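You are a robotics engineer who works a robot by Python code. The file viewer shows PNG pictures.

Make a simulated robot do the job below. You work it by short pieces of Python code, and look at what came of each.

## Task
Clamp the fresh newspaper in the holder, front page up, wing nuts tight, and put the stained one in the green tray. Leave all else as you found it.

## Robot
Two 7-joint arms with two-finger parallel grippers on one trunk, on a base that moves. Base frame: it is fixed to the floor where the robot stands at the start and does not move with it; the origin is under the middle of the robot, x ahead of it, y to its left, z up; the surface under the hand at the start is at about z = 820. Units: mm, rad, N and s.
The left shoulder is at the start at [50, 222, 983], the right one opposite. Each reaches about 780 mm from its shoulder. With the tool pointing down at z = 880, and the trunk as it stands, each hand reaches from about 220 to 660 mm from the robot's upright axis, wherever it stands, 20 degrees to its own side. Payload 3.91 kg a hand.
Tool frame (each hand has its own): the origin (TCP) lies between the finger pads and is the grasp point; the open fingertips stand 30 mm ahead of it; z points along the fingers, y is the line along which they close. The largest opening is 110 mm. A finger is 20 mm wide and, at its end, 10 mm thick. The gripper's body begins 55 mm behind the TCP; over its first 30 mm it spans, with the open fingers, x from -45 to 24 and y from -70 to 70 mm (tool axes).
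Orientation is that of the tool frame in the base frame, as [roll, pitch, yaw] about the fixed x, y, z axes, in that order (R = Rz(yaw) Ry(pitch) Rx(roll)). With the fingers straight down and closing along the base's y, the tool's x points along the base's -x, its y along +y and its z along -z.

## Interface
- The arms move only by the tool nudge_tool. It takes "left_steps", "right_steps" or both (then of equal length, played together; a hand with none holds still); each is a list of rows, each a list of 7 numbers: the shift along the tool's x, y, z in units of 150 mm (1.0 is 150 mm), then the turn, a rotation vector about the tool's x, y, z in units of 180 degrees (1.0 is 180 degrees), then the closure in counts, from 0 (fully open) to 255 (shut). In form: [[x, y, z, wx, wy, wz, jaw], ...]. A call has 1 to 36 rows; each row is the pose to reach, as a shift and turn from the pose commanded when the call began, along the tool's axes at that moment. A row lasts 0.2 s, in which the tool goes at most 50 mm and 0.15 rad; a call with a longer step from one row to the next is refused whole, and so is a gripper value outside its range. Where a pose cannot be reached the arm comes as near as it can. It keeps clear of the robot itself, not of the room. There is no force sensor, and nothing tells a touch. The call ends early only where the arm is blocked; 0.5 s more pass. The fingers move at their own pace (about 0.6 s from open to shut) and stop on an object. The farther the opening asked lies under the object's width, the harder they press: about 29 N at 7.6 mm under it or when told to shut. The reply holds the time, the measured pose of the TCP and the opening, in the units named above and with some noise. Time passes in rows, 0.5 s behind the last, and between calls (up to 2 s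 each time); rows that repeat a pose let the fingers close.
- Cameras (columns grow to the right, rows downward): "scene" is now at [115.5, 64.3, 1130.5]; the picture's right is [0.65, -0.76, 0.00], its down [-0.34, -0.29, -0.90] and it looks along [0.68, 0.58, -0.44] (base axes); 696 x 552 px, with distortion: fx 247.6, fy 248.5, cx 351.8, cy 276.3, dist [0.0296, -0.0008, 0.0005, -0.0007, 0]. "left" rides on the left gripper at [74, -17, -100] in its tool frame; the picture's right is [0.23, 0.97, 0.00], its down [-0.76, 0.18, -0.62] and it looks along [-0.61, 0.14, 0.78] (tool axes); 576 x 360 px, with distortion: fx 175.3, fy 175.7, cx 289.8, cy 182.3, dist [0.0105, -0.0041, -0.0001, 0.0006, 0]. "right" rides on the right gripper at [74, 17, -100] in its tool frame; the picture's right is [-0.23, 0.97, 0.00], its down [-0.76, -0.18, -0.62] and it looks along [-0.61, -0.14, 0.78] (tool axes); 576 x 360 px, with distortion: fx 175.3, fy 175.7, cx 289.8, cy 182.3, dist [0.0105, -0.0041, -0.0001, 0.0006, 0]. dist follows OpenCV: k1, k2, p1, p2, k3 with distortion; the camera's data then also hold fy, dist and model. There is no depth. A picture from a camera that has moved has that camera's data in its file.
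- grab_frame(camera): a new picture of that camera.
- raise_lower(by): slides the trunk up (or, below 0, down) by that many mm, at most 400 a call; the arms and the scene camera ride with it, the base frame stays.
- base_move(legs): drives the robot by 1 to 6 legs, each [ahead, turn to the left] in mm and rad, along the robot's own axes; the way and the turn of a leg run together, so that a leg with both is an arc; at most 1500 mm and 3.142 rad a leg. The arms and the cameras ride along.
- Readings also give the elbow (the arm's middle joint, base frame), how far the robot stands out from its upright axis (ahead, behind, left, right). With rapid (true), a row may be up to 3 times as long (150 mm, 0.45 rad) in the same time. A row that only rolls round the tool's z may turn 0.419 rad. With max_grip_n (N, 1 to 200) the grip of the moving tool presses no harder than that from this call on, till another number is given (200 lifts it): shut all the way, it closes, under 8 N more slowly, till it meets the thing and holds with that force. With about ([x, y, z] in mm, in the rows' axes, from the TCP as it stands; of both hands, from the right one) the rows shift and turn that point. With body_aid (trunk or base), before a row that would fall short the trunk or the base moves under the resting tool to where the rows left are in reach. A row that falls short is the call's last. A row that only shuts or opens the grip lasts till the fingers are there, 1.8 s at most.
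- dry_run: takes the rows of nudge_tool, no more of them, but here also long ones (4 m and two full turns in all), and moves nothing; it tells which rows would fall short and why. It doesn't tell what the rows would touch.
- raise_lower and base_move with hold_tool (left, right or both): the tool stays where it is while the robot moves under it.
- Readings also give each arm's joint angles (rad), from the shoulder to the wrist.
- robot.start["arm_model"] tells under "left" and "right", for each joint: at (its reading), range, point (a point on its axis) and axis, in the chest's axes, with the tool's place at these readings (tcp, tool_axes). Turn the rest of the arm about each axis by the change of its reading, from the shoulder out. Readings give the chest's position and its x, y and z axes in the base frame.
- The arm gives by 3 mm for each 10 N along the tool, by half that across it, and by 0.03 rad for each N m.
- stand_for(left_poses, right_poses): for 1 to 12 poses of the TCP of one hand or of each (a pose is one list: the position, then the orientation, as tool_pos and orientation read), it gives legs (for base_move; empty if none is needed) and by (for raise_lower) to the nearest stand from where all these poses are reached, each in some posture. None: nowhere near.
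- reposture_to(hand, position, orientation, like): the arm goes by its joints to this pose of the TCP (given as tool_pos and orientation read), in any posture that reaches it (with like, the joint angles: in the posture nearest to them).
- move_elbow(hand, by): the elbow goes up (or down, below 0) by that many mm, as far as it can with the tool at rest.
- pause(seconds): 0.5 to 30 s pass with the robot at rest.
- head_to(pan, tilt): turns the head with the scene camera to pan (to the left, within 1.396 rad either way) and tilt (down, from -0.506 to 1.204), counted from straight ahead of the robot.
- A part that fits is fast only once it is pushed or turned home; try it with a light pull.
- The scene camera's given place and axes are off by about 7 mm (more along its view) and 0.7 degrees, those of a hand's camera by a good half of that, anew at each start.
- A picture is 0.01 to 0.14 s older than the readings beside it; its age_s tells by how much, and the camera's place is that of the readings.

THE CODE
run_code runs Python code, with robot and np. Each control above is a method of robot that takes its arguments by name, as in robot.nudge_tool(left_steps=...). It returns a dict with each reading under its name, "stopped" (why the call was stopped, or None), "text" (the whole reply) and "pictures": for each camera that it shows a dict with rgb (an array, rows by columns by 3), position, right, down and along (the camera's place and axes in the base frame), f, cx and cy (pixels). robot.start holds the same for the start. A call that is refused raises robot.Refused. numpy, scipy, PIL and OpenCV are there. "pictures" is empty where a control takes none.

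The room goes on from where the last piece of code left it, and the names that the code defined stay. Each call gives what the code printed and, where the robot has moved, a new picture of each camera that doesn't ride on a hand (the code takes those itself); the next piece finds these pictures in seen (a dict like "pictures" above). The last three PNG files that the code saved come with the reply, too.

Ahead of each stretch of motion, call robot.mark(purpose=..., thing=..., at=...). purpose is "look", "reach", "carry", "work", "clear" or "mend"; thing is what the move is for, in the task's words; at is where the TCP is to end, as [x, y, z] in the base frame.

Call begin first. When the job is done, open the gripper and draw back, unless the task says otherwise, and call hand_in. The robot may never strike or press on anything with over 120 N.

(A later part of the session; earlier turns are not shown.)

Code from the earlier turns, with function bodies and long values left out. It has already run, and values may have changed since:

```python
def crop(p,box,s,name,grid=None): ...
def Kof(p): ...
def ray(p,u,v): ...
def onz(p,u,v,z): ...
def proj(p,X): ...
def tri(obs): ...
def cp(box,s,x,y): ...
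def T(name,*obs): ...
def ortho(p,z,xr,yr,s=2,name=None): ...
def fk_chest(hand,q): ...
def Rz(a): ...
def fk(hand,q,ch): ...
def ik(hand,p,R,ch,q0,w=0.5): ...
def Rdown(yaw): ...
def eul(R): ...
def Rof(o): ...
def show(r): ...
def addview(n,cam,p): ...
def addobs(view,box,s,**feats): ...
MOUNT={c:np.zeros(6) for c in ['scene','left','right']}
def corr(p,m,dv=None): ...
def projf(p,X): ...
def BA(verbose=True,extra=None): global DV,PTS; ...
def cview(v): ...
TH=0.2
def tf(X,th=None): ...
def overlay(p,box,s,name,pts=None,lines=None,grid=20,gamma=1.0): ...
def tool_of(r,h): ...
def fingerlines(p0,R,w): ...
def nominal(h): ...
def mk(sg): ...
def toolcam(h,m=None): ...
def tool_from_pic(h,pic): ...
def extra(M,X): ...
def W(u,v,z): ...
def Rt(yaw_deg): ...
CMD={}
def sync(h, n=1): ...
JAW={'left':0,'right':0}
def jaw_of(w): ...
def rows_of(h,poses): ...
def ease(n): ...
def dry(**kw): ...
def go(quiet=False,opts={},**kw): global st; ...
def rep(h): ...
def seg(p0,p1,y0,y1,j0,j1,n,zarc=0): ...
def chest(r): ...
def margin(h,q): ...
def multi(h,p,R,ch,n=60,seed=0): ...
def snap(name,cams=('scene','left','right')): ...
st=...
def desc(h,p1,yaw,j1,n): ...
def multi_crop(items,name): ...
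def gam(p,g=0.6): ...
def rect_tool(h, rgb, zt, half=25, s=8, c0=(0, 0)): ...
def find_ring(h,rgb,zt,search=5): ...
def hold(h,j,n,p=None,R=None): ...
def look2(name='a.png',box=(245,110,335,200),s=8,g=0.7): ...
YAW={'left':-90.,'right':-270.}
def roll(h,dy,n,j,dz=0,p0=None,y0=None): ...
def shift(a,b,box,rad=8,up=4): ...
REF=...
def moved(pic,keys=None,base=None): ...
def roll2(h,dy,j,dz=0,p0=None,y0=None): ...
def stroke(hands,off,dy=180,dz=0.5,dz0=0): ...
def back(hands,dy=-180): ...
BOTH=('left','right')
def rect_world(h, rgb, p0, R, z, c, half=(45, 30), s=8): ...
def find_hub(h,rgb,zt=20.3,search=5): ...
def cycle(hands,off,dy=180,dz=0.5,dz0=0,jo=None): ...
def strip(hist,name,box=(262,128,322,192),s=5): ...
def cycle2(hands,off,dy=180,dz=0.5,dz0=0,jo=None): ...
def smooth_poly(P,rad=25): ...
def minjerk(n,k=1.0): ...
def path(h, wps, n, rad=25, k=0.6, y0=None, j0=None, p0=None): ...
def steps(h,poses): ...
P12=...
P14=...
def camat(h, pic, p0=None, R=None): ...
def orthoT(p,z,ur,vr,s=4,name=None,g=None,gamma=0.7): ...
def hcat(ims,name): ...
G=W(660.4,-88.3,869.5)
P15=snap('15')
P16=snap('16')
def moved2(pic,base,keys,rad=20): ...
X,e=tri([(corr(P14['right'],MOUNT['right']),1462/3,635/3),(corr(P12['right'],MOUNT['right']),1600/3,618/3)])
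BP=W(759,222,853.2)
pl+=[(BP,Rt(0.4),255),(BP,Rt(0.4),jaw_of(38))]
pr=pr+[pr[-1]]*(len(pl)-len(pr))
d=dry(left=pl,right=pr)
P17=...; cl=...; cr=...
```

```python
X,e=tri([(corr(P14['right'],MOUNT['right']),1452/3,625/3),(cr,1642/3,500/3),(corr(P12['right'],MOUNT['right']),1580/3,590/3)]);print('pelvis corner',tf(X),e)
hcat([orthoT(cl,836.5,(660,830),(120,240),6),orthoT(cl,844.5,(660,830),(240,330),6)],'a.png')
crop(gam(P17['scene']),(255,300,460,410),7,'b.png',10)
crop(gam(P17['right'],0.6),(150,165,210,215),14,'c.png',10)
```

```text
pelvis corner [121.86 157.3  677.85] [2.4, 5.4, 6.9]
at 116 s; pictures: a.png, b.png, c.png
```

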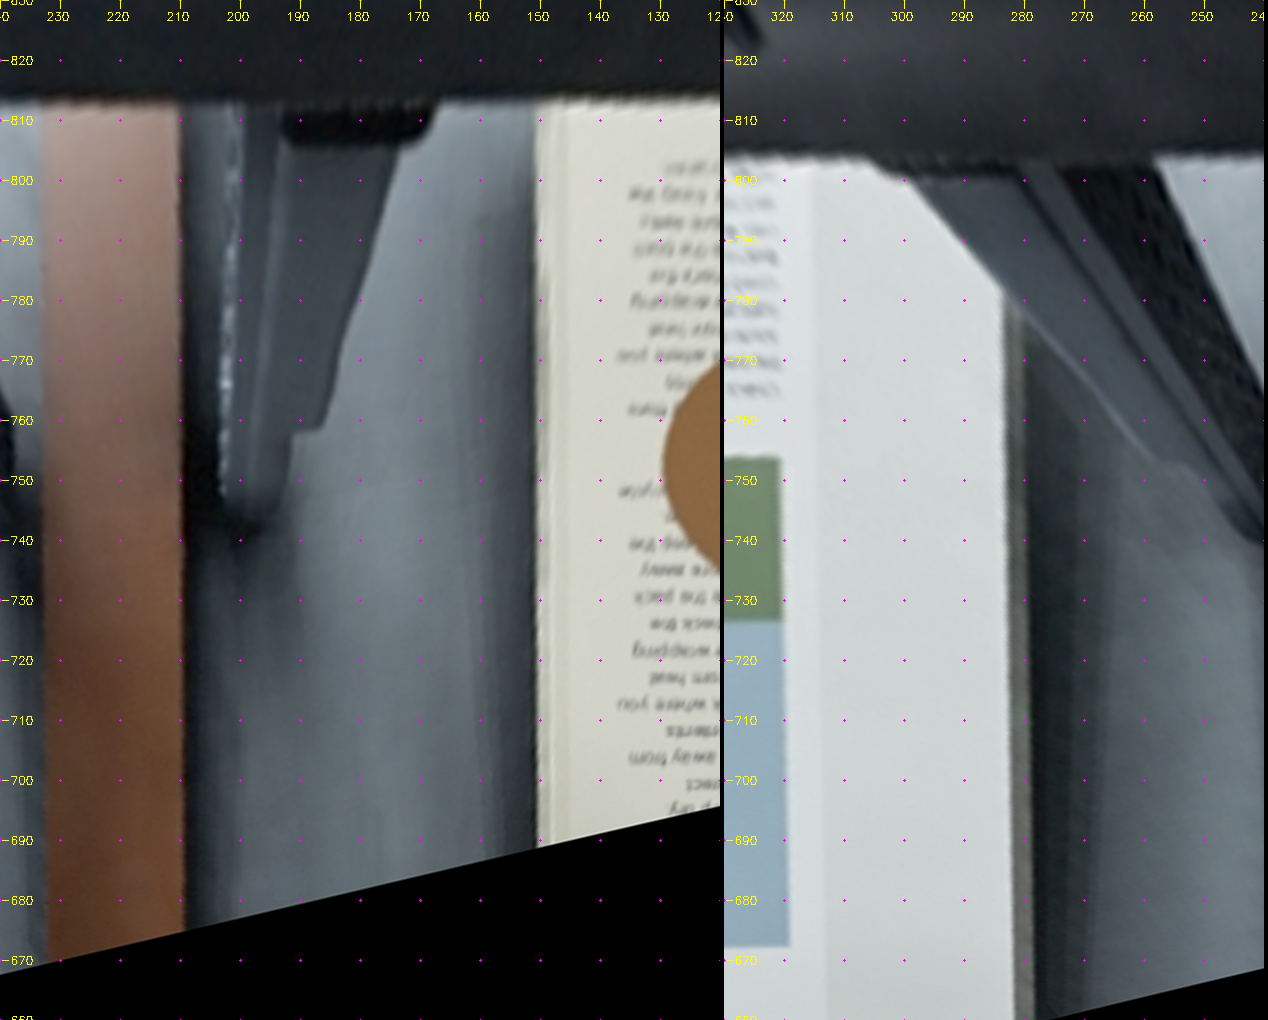

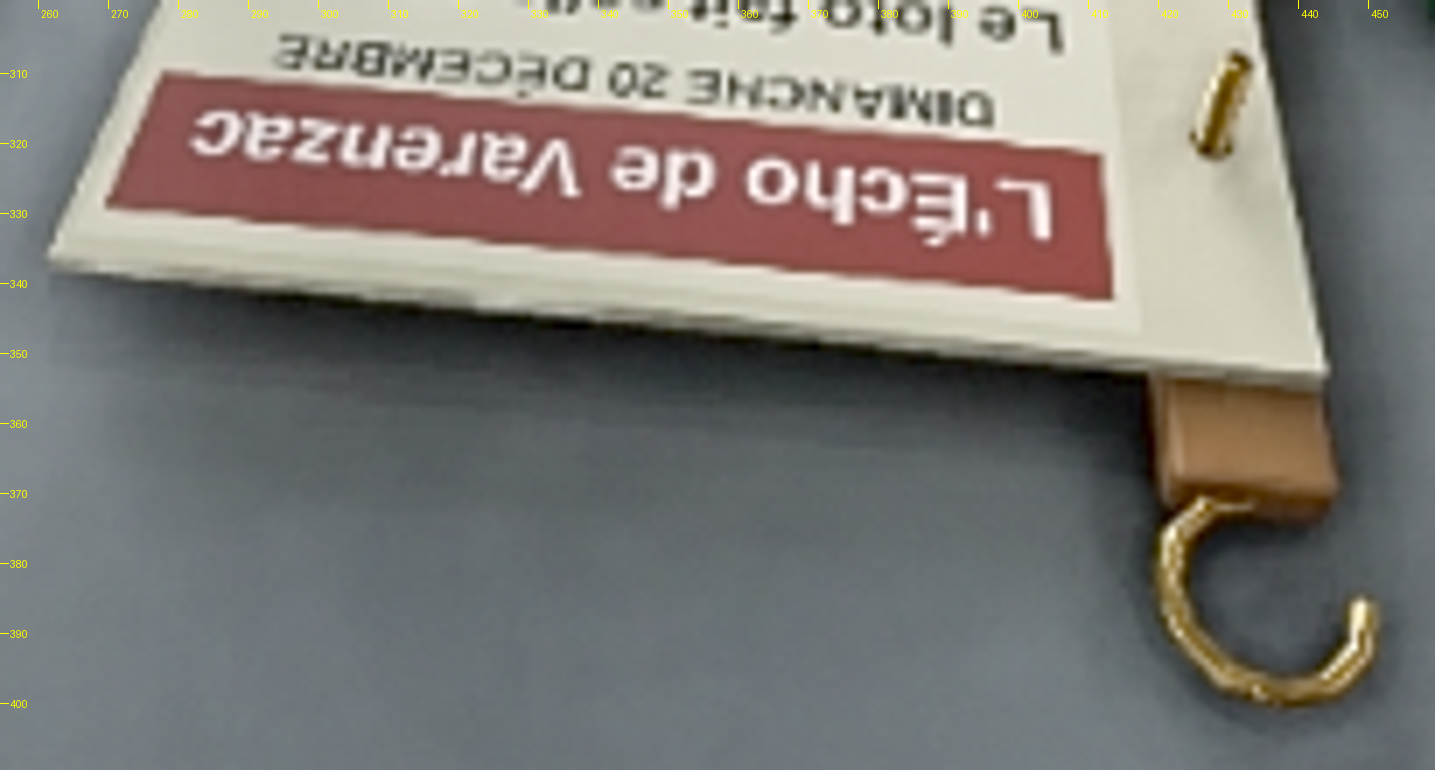

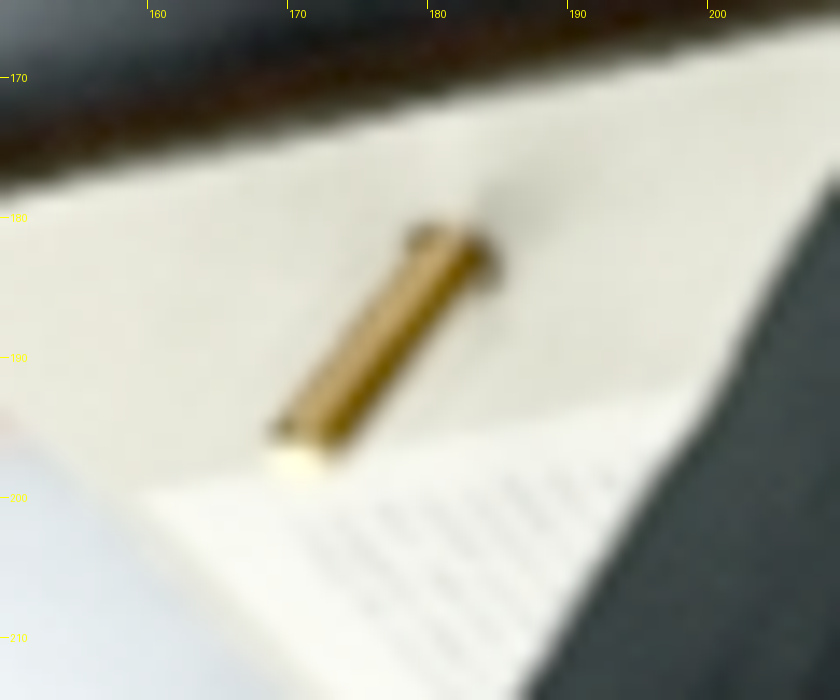

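```python
JL=jaw_of(24)
pl=path('left',[(W(759,222,885),0.4,jaw_of(38)),(W(630,175.5,890),0.3,JL),(W(630,175.5,854.5),0.3,JL)],14,rad=[12,15])
pr=path('right',[(W(630,-102,854.5),-269.8,jaw_of(90))],8)
pr=hold('right',JAW['right'],len(pl)-len(pr))+pr
print(steps('left',pl),steps('right',pr));print(np.array([tf(x[0]) for x in pl]).round(0).tolist())
d=dry(left=pl,right=pr)
if 'every row' in d['text']:
    robot.mark(purpose="reach",thing="stained newspaper",at=list(W(630,171,854.5)))
    go(left=pl,right=pr);YAW['right']=-269.8;YAW['left']=0.3
    P18=snap('18')
    cl=camat('left',P18['left']);cr=camat('right',P18['right'])
    crop(gam(P18['left'],0.7),(200,60,380,210),7,'a.png',10);crop(gam(P18['right'],0.7),(0,0,576,260),3,'b.png',50)
    hcat([orthoT(cl,836.5,(530,700),(130,215),6),orthoT(cr,836.5,(530,700),(-130,-50),6)],'c.png')
```

```text
(np.float64(22.5), 0.0) (np.float64(9.5), 0.001)
[[759.0, 222.0, 855.0], [759.0, 222.0, 862.0], [759.0, 222.0, 873.0], [751.0, 219.0, 883.0], [734.0, 213.0, 886.0], [715.0, 206.0, 887.0], [693.0, 198.0, 888.0], [672.0, 191.0, 888.0], [653.0, 184.0, 889.0], [636.0, 178.0, 887.0], [631.0, 176.0, 874.0], [630.0, 176.0, 863.0], [630.0, 176.0, 856.0], [630.0, 176.0, 854.0]]
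every row is in reach
t 119.4 stopped None
  left uvz [630.67 174.18 854.6 ] err [ 0.67 -1.32  0.1 ] roterr [0.09 0.17 0.08] w 24.2 q [1.969, 0.726, -1.878, 1.812, 1.852, -1.473, 1.03]
  right uvz [ 630.68 -101.11  854.5 ] err [0.68 0.89 0.  ] roterr [-0.17  0.09  0.19] w 89.2 q [2.124, 0.469, -2.079, 1.745, -1.11, 1.286, 2.642]
at 119 s; pictures: scene, a.png, b.png, c.png
```

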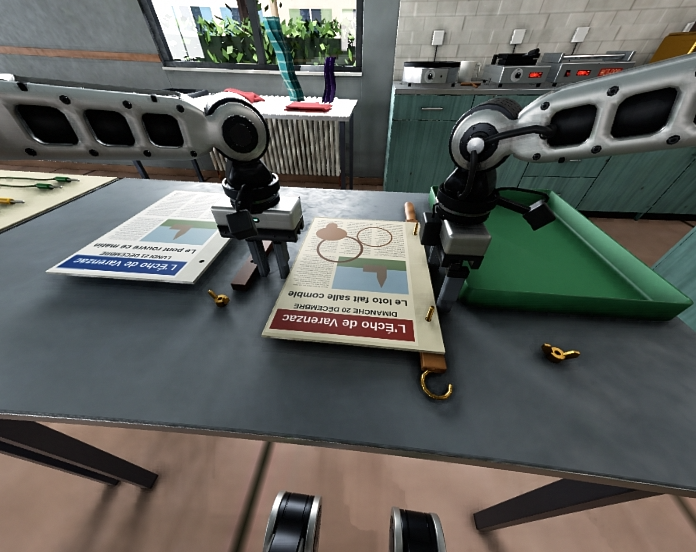

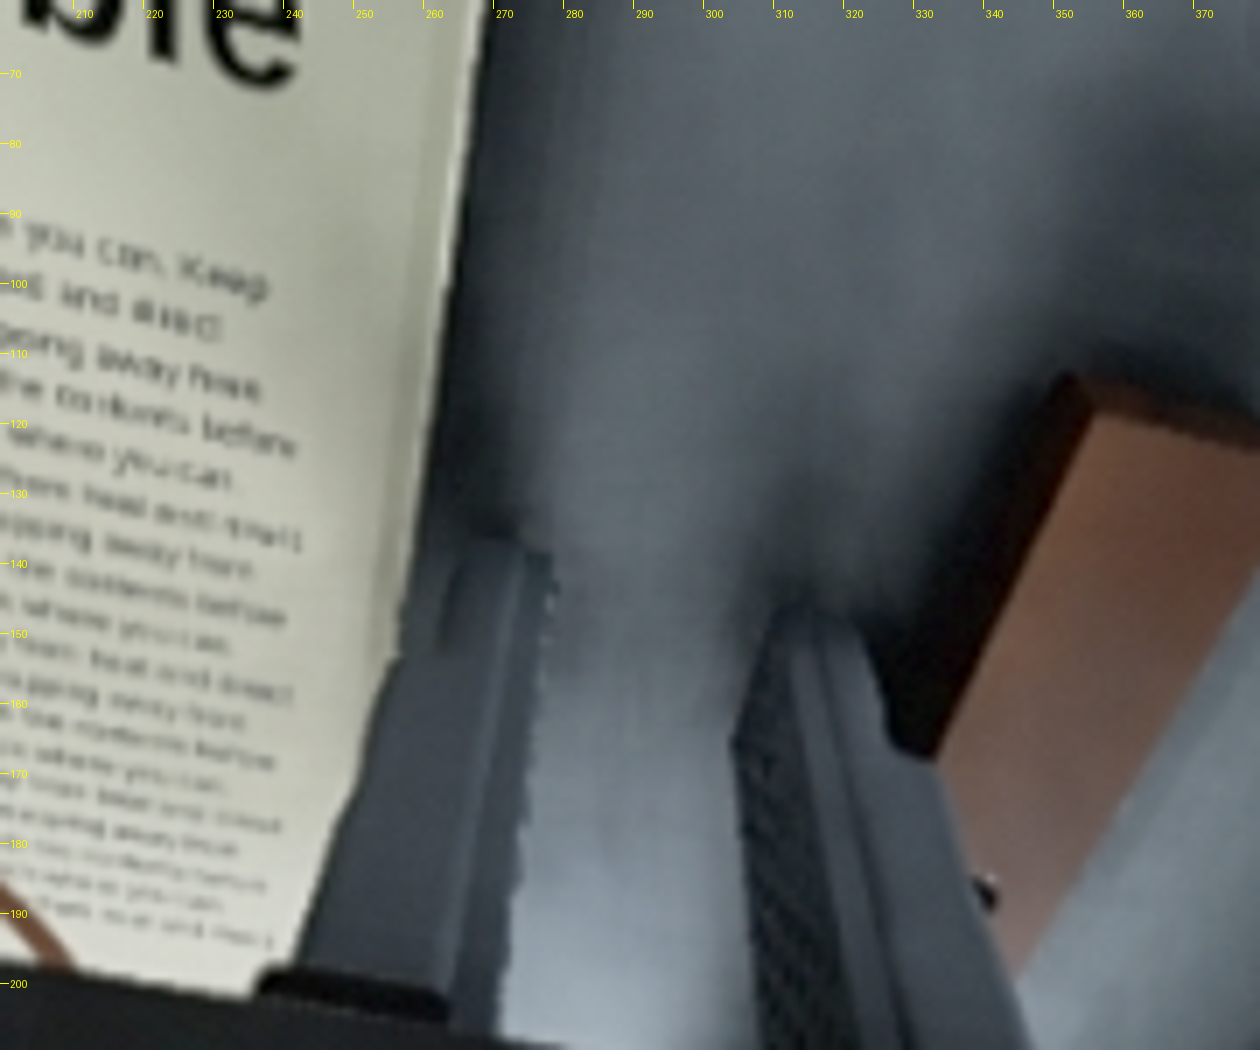

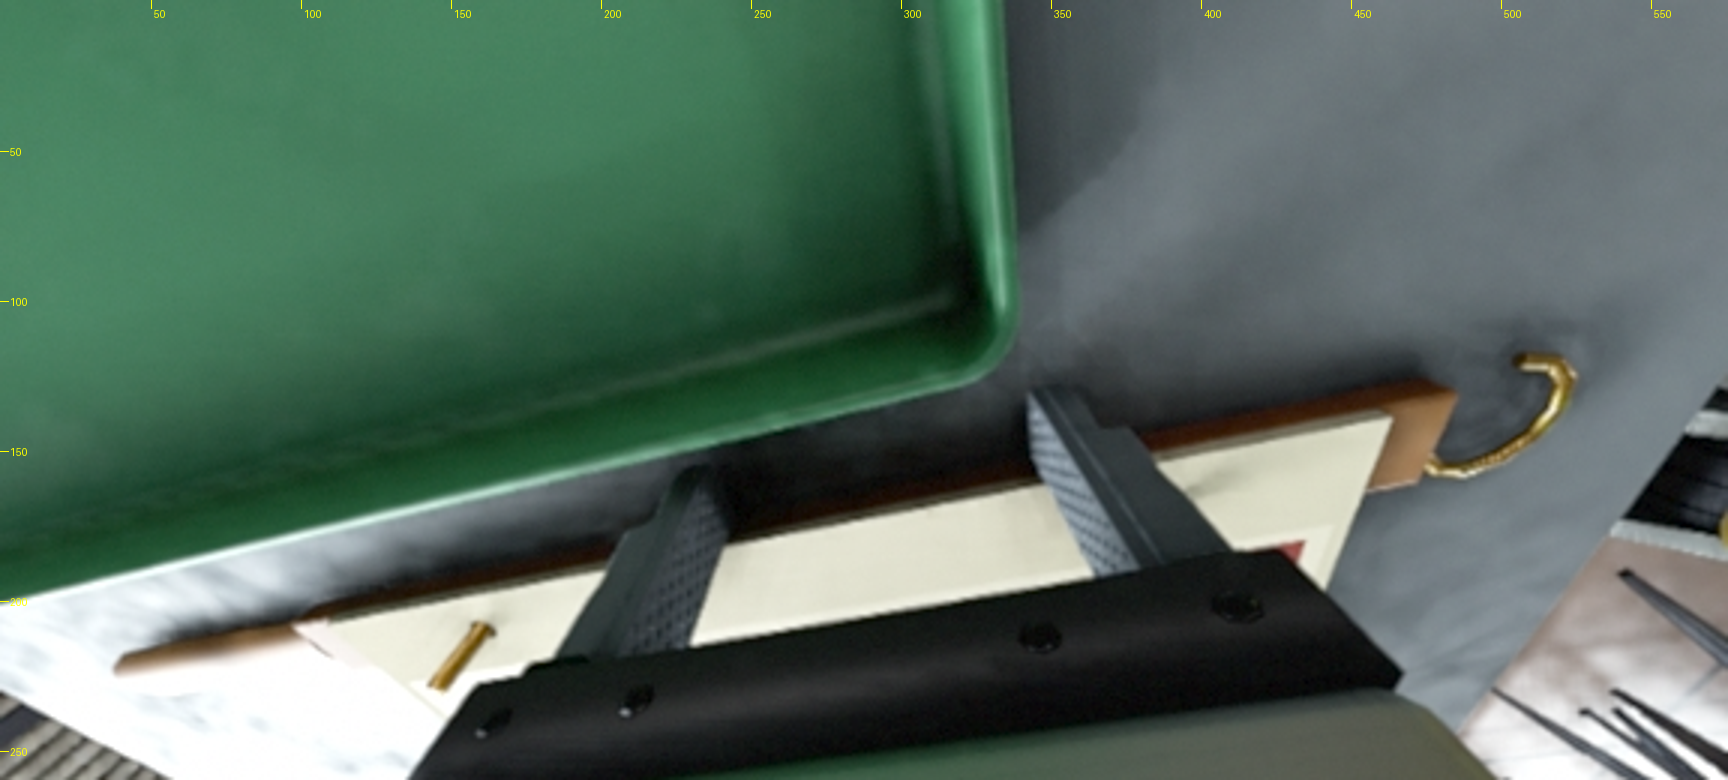

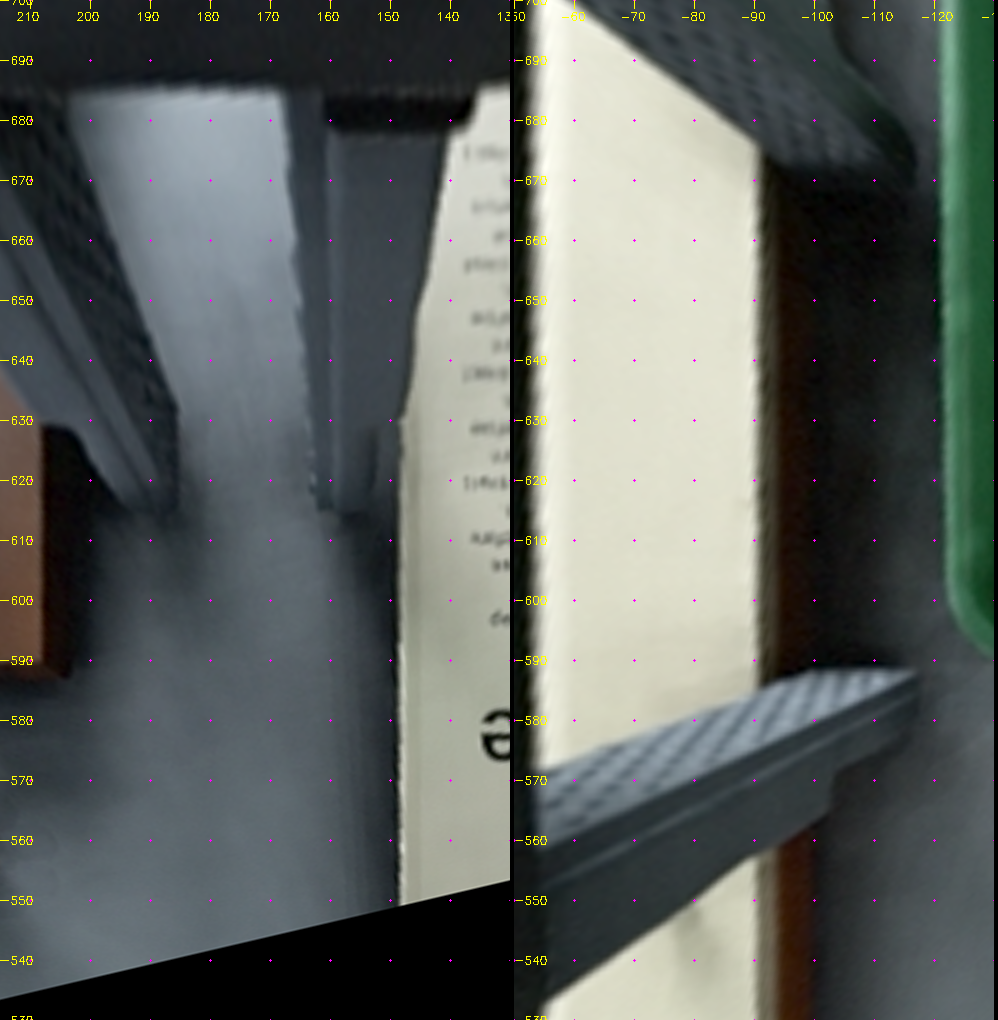

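```python
def lin(h,p1,n,j=None,k=0.6):
    p0=CMD[h][0];return [(p0+(p1-p0)*t,CMD[h][1],JAW[h] if j is None else j) for t in minjerk(n,k)]
go(left=lin('left',W(630,168,854.5),4),right=lin('right',W(630,-97.5,854.5),4))
P19=snap('19')
cl=camat('left',P19['left']);cr=camat('right',P19['right'])
hcat([orthoT(cl,836.5,(530,700),(130,215),6),orthoT(cr,836.5,(530,700),(-130,-50),6)],'c.png')
REF.update(hook=((416,366,456,404),825),title=((375,315,418,345),835),titleL=((260,310,300,342),835),stain=((310,220,352,245),835))
moved2(P19['scene'],P18['scene'],['hook','title','titleL','stain'],rad=8)
```

```text
t 120.6 stopped None
  left uvz [630.17 169.18 855.2 ] err [0.17 1.18 0.7 ] roterr [0.2  0.17 0.08] w 23.5 q [1.967, 0.71, -1.873, 1.805, 1.854, -1.473, 1.042]
  right uvz [630.1  -97.93 854.5 ] err [ 0.1  -0.43  0.  ] roterr [-0.34  0.15  0.13] w 89.3 q [2.122, 0.461, -2.077, 1.742, -1.11, 1.286, 2.649]
  hook px [-0.21 -0.14] 0.93 mm [0.13 0.21]
  title px [-0.07  0.03] 1.0 mm [-0.06  0.09]
  titleL px [-0.06  0.11] 0.99 mm [-0.18  0.03]
  stain px [-0.18  0.05] 0.99 mm [-0.22  0.34]
at 121 s; pictures: scene, c.png
```

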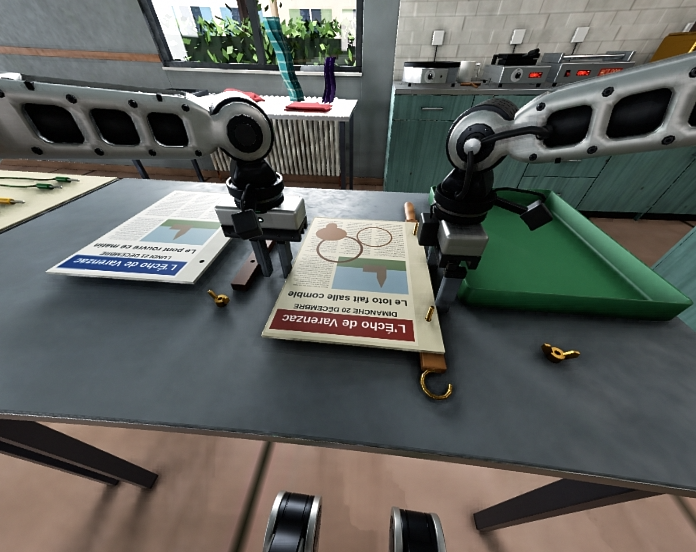

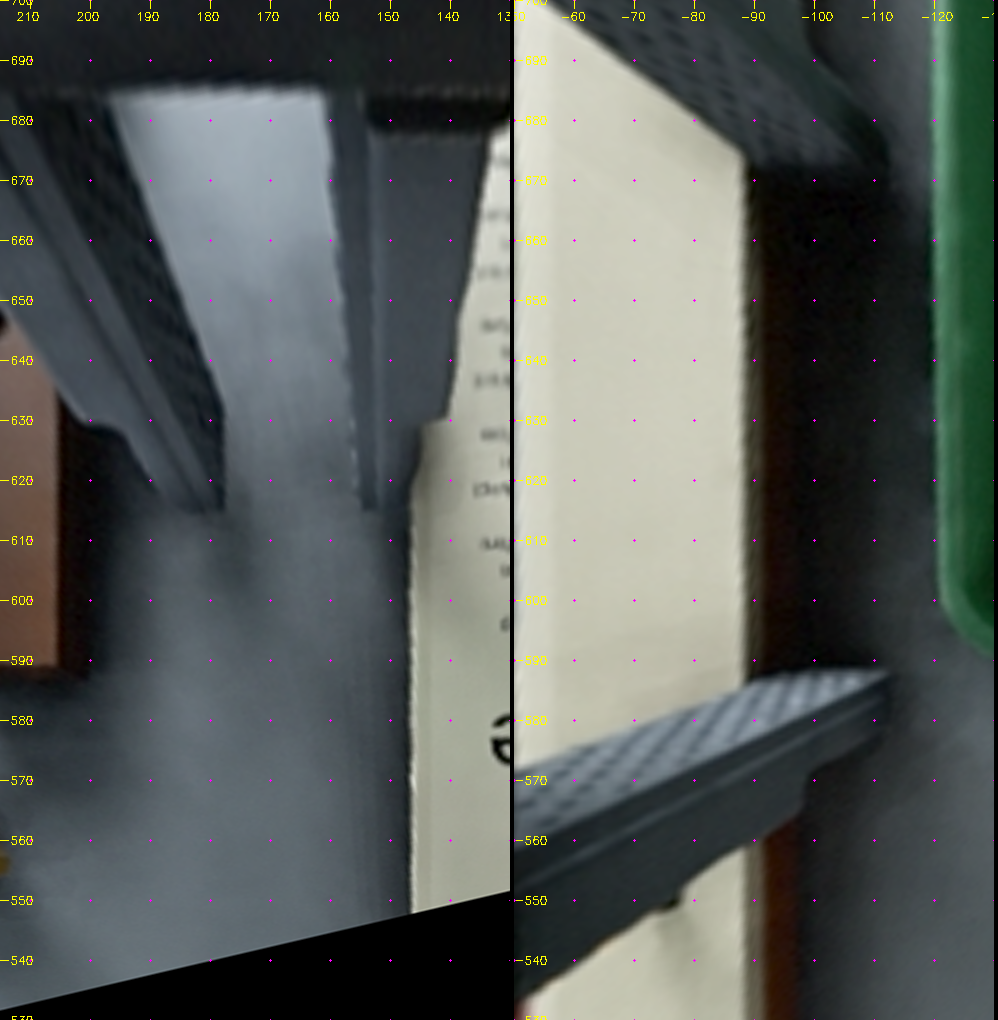

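```python
robot.mark(purpose="carry",thing="stained newspaper",at=list(W(630,166.8,905)))
def both_lin(d,n,pre=None,k=0.6):
    kw={}
    for h in BOTH:
        p0=CMD[h][0]+(0 if pre is None else W(*pre[h]))
        kw[h]=([] if pre is None else [(p0,CMD[h][1],JAW[h])])+[(p0+W(*d)*t,CMD[h][1],JAW[h]) for t in minjerk(n,k)]
    return kw
go(**both_lin((0,0,12),5,pre=dict(left=(0,-1.2,0),right=(0,1.2,0))))
P20=snap('20')
moved2(P20['scene'],P19['scene'],['hook','title','titleL','stain'],rad=14)
cl=camat('left',P20['left']);cr=camat('right',P20['right'])
hcat([orthoT(cl,848.5,(530,700),(130,215),6),orthoT(cr,848.5,(530,700),(-130,-50),6)],'c.png')
crop(gam(P20['scene']),(250,200,470,410),6,'a.png',10)
```

```text
t 122.1 stopped None
  left uvz [631.27 169.57 865.9 ] err [ 1.27  2.77 -0.6 ] roterr [0.38 0.35 0.25] w 23.1 q [1.981, 0.705, -1.859, 1.792, 1.869, -1.501, 1.038]
  right uvz [630.1  -97.93 864.5 ] err [ 0.1  -1.63 -2.  ] roterr [-0.34  0.26 -0.1 ] w 89.3 q [2.138, 0.461, -2.065, 1.731, -1.091, 1.311, 2.646]
  hook px [-0.58  0.06] 0.88 mm [-0.15  0.68]
  title px [ 0.08 -4.94] 0.97 mm [ 8.13 -0.35]
  titleL px [-2.07 -5.2 ] 0.96 mm [8.14 5.6 ]
  stain px [-0.44 -4.49] 0.95 mm [17.24  3.85]
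at 122 s; pictures: scene, c.png, a.png
```

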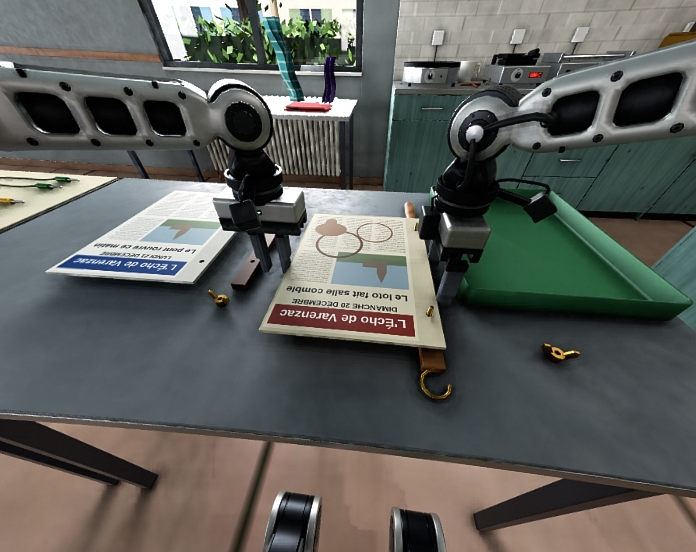

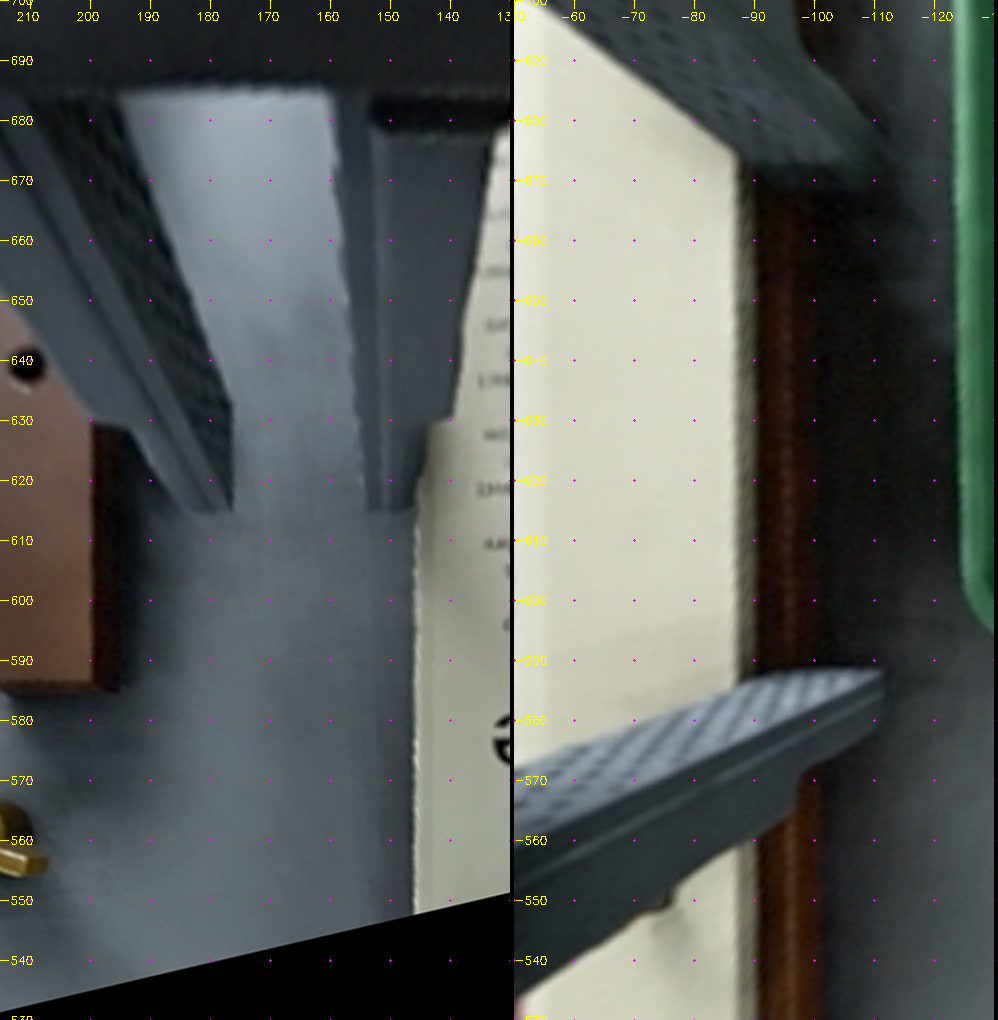

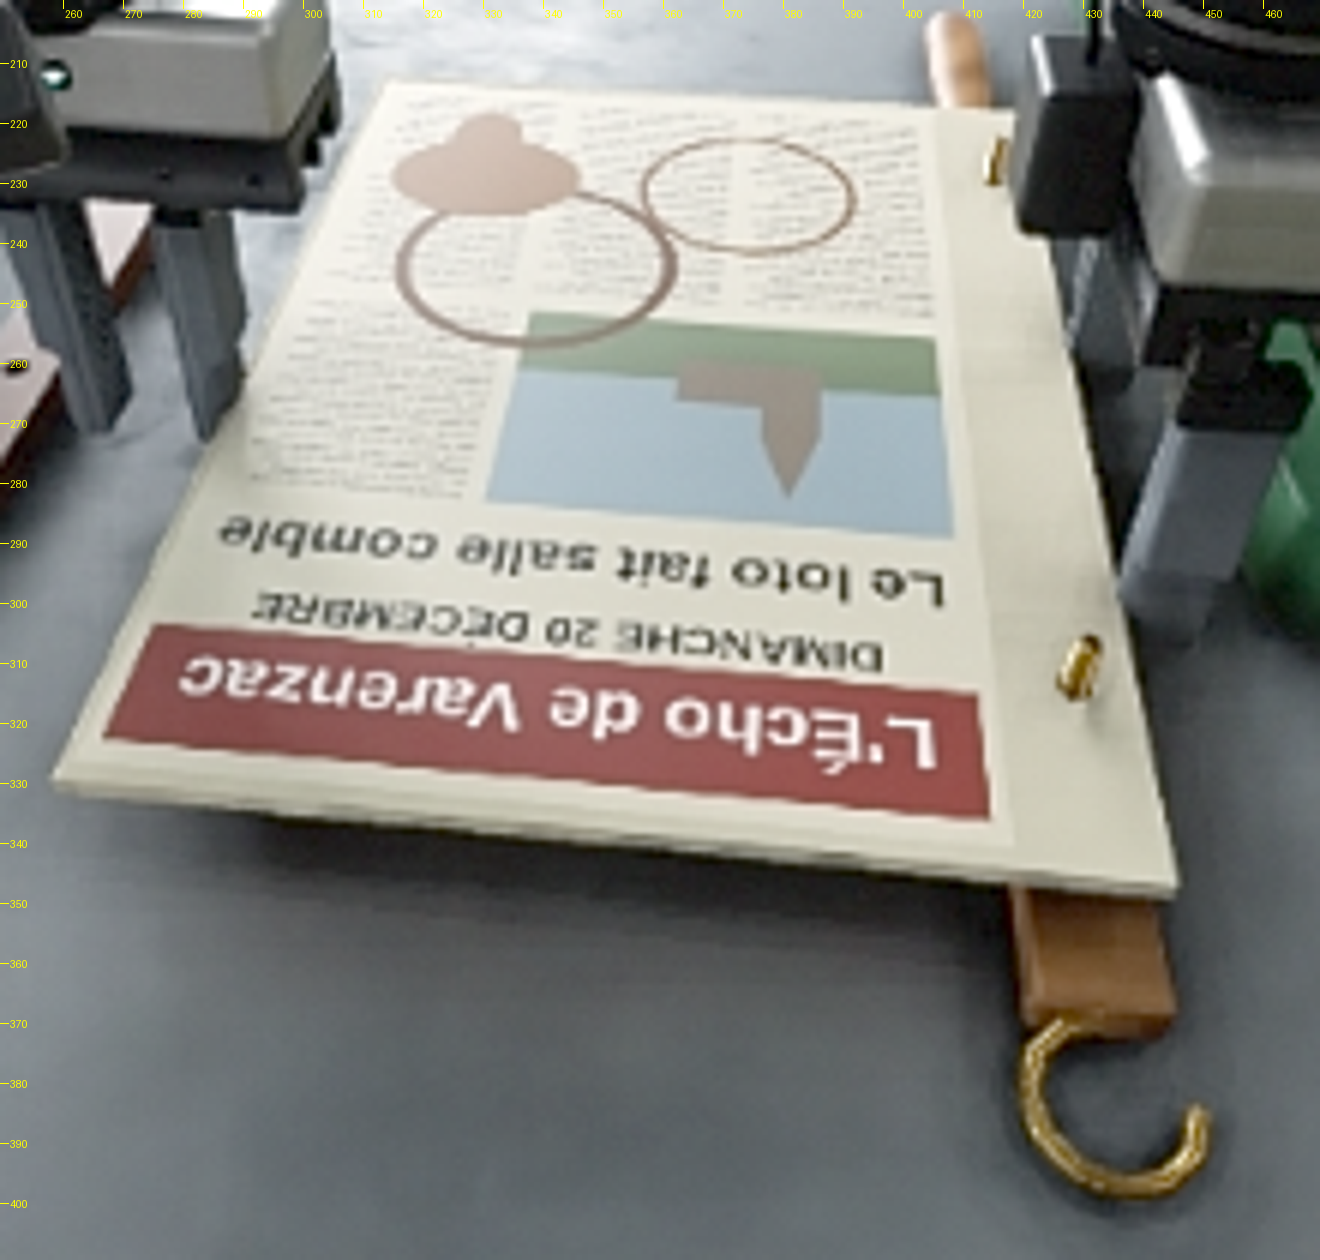

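```python
go(**both_lin((0,0,55),8))
P21=snap('21')
moved2(P21['scene'],P20['scene'],['hook'],rad=10)
cl=camat('left',P21['left']);cr=camat('right',P21['right'])
hcat([orthoT(cl,903.5,(530,700),(130,215),6),orthoT(cr,903.5,(530,700),(-130,-50),6)],'c.png')
crop(gam(P21['scene']),(220,150,490,410),5,'a.png',10)
crop(gam(P21['right'],0.7),(0,0,576,260),3,'b.png',50)
```

```text
t 123.9 stopped None
  left uvz [629.68 169.28 921.7 ] err [-0.32  2.48  0.2 ] roterr [0.38 0.35 0.25] w 23.2 q [2.075, 0.688, -1.813, 1.733, 1.965, -1.604, 1.012]
  right uvz [630.2  -98.46 919.4 ] err [ 0.2  -2.16 -2.1 ] roterr [-0.29  0.32  0.02] w 89.3 q [2.215, 0.464, -2.004, 1.672, -1.011, 1.431, 2.606]
  hook px [-0.03  0.09] 0.93 mm [-0.11  0.06]
at 124 s; pictures: scene, c.png, a.png, b.png
```

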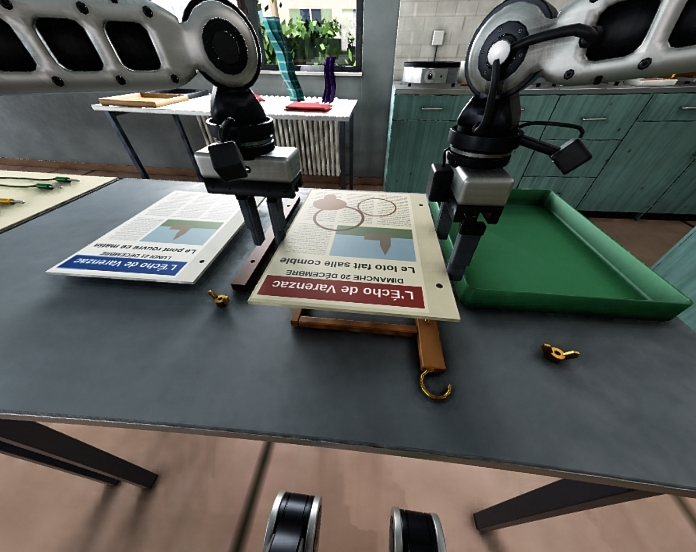

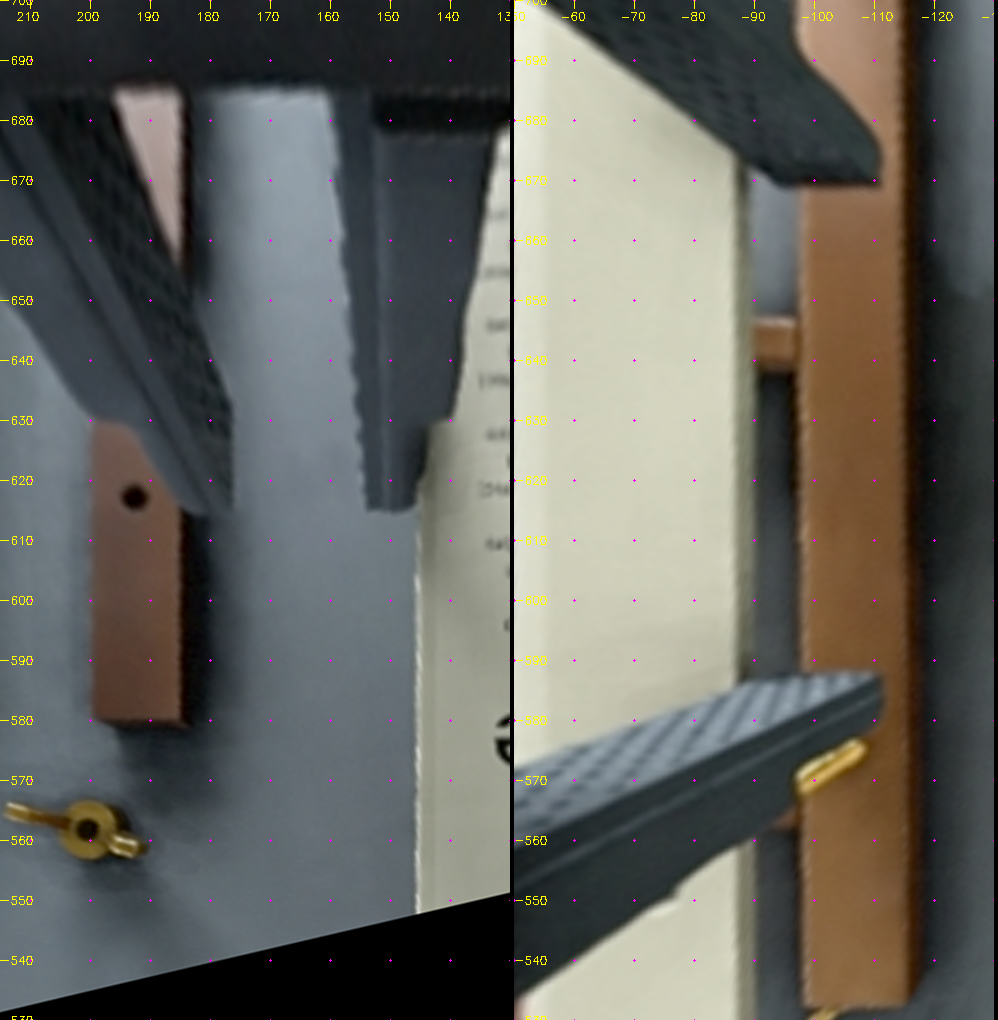

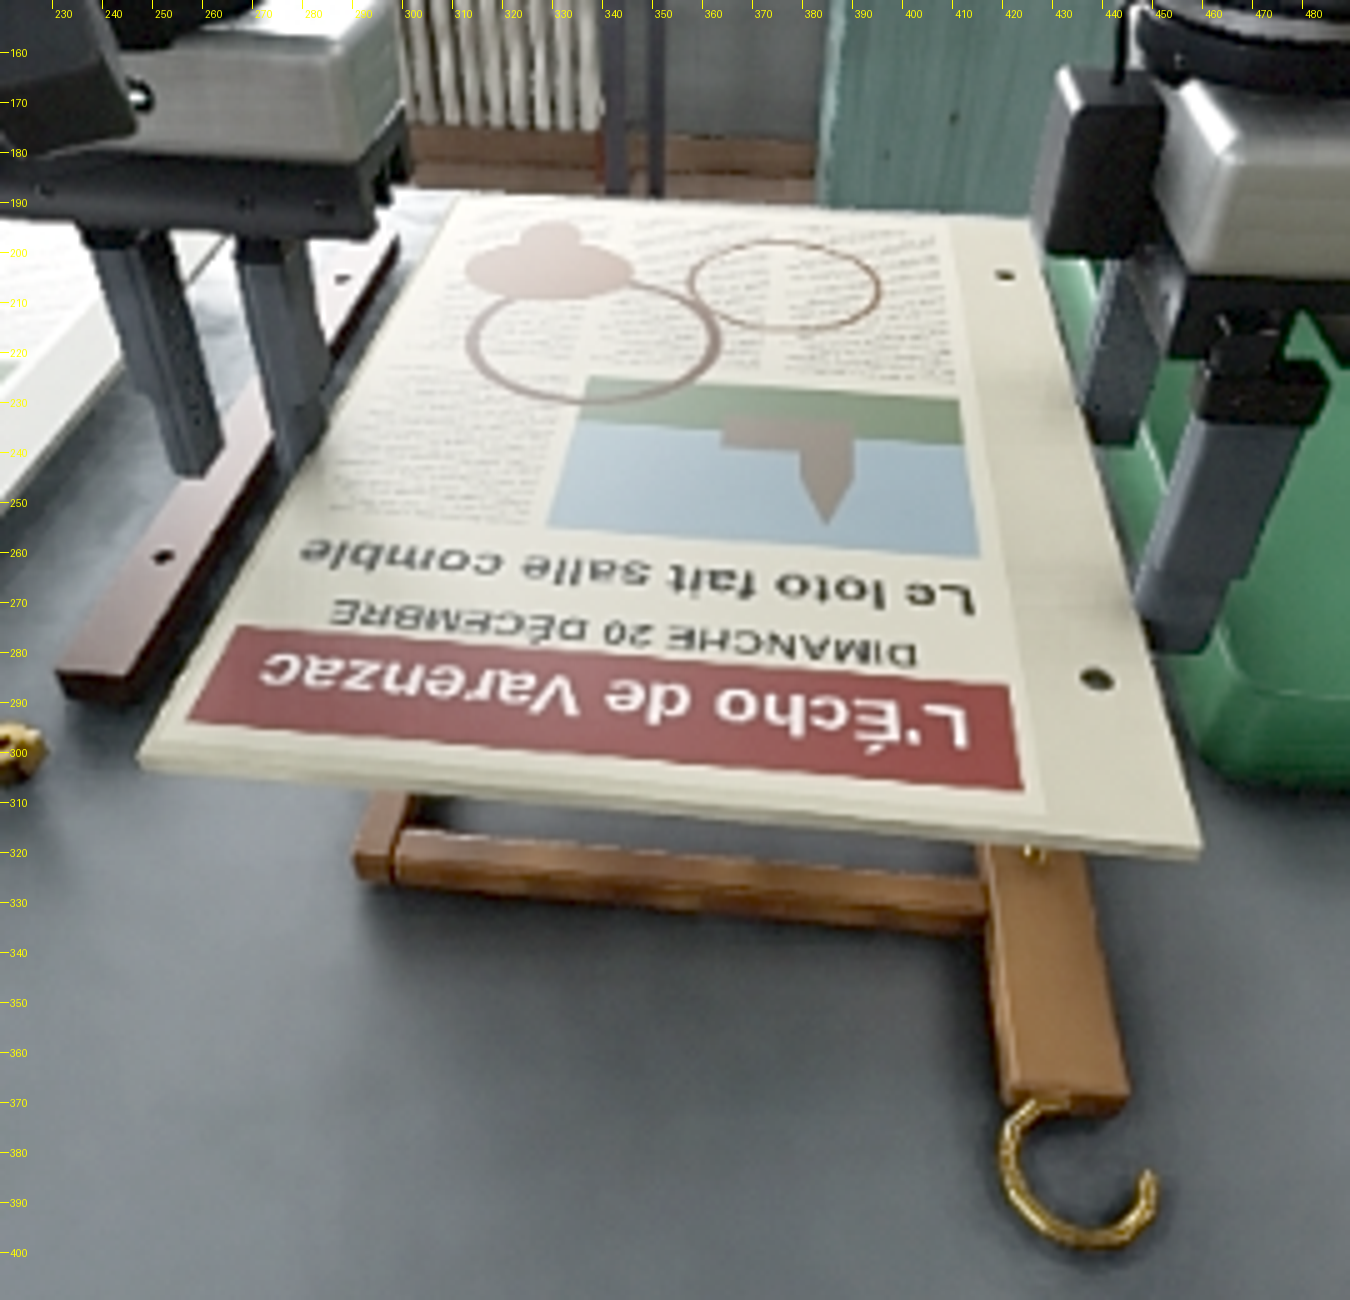

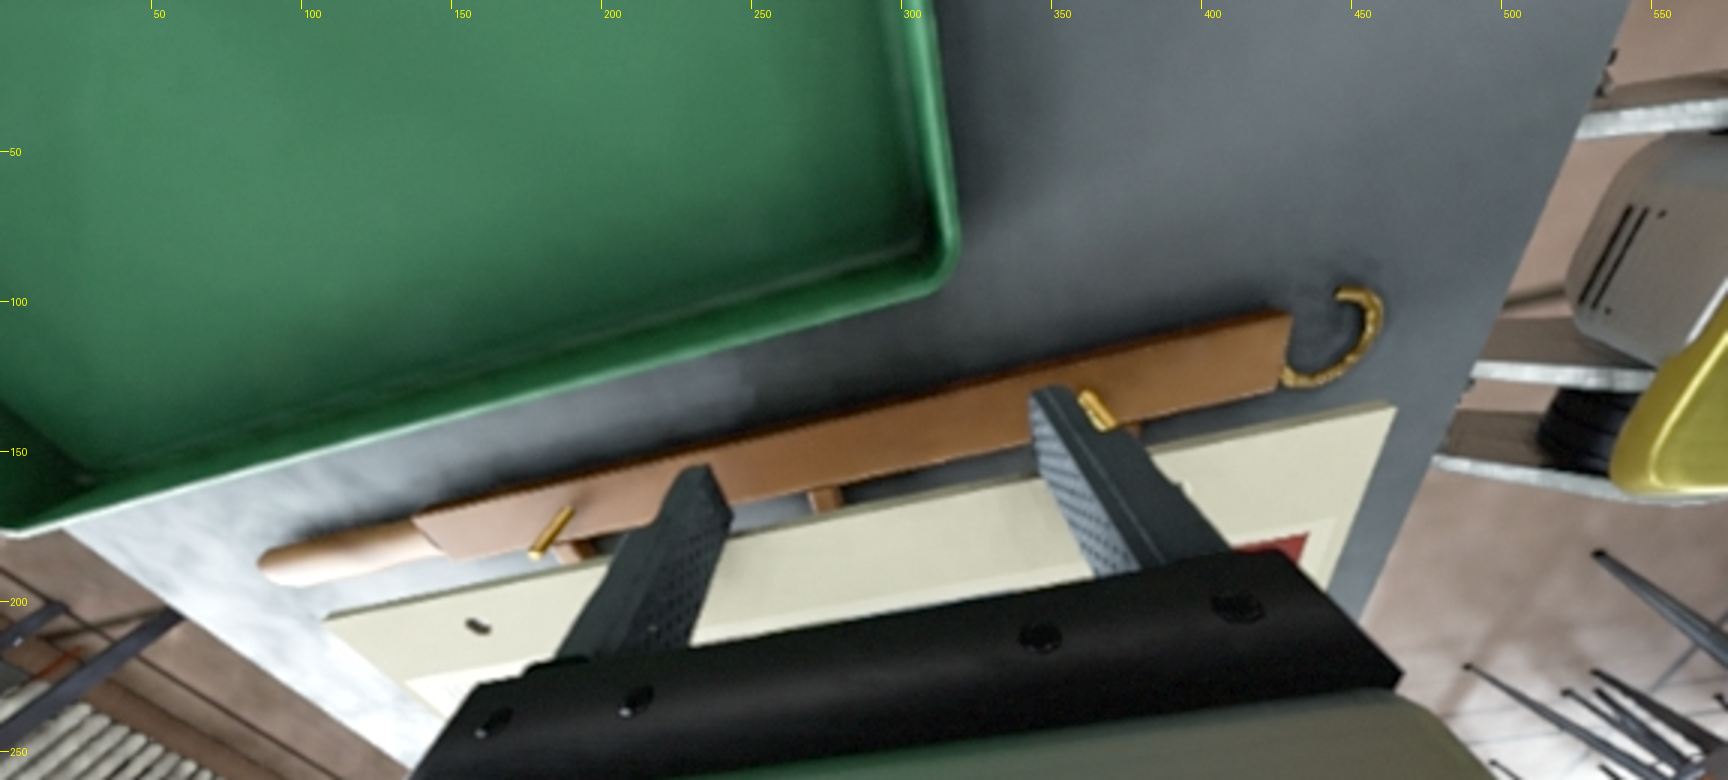

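```python
def basepose(r):
    c,Rc=chest(r);hd=np.arctan2(Rc[1,0],Rc[0,0]);x=r['robot x, y, heading']
    return np.array([(c[0]+x[0])/2,(c[1]+x[1])/2]),hd
BASE=[np.array([191.3,41.2]),0.2]
def drive(legs):
    global st
    r=robot.base_move(legs=legs);st=r
    print('t',r['time'],'stopped',r['stopped'],r['robot x, y, heading'],r['chest position'])
    xy,hd=basepose(r);dR=Rz(hd-BASE[1])
    for h in BOTH:
        p=CMD[h][0].copy();p[:2]=xy+(dR@np.r_[p[:2]-BASE[0],0])[:2]
        CMD[h]=[p,dR@CMD[h][1]];YAW[h]+=np.degrees(hd-BASE[1])
    BASE[:]=[xy,hd];print('base uv',tf(np.r_[xy,0])[:2],'heading rel',np.degrees(hd-TH))
    for h in BOTH: rep(h)
print(basepose(st),basepose(robot.start))
robot.mark(purpose="carry",thing="stained newspaper",at=list(W(748,-130,921)))
drive([[34,-0.26]])
print(YAW,{h:tf(CMD[h][0]) for h in BOTH})
P22=snap('22')
cl=camat('left',P22['left']);cr=camat('right',P22['right']);cs=corr(P22['scene'],MOUNT['scene'])
crop(gam(P22['left'],0.8),(0,0,576,260),3,'a.png',50);crop(gam(P22['right'],0.8),(0,0,576,260),3,'b.png',50)
```

```text
(array([192.65,  40.7 ]), np.float64(0.19992541266298908)) (array([-1.15,  0.7 ]), np.float64(0.0))
t 127.6 stopped None [224.0, 44.7, -0.057] [224.4, 45.5, 983.5]
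base uv [228.69  -0.34] heading rel -15.025126016658987
  left uvz [691.86  46.17 920.  ] err [ 1.07  0.3  -1.5 ] roterr [0.42 0.13 0.19] w 23.2 q [2.075, 0.686, -1.813, 1.733, 1.963, -1.604, 1.012]
  right uvz [ 620.57 -211.4   921.2 ] err [-2.02 -3.17 -0.3 ] roterr [-0.21  0.33  0.09] w 89.3 q [2.215, 0.464, -2.002, 1.67, -1.011, 1.433, 2.604]
{'left': np.float64(-14.725126016658987), 'right': np.float64(-284.825126016659)} {'left': array([690.8 ,  45.87, 921.5 ]), 'right': array([ 622.59, -208.24,  921.5 ])}
at 128 s; pictures: scene, a.png, b.png
```

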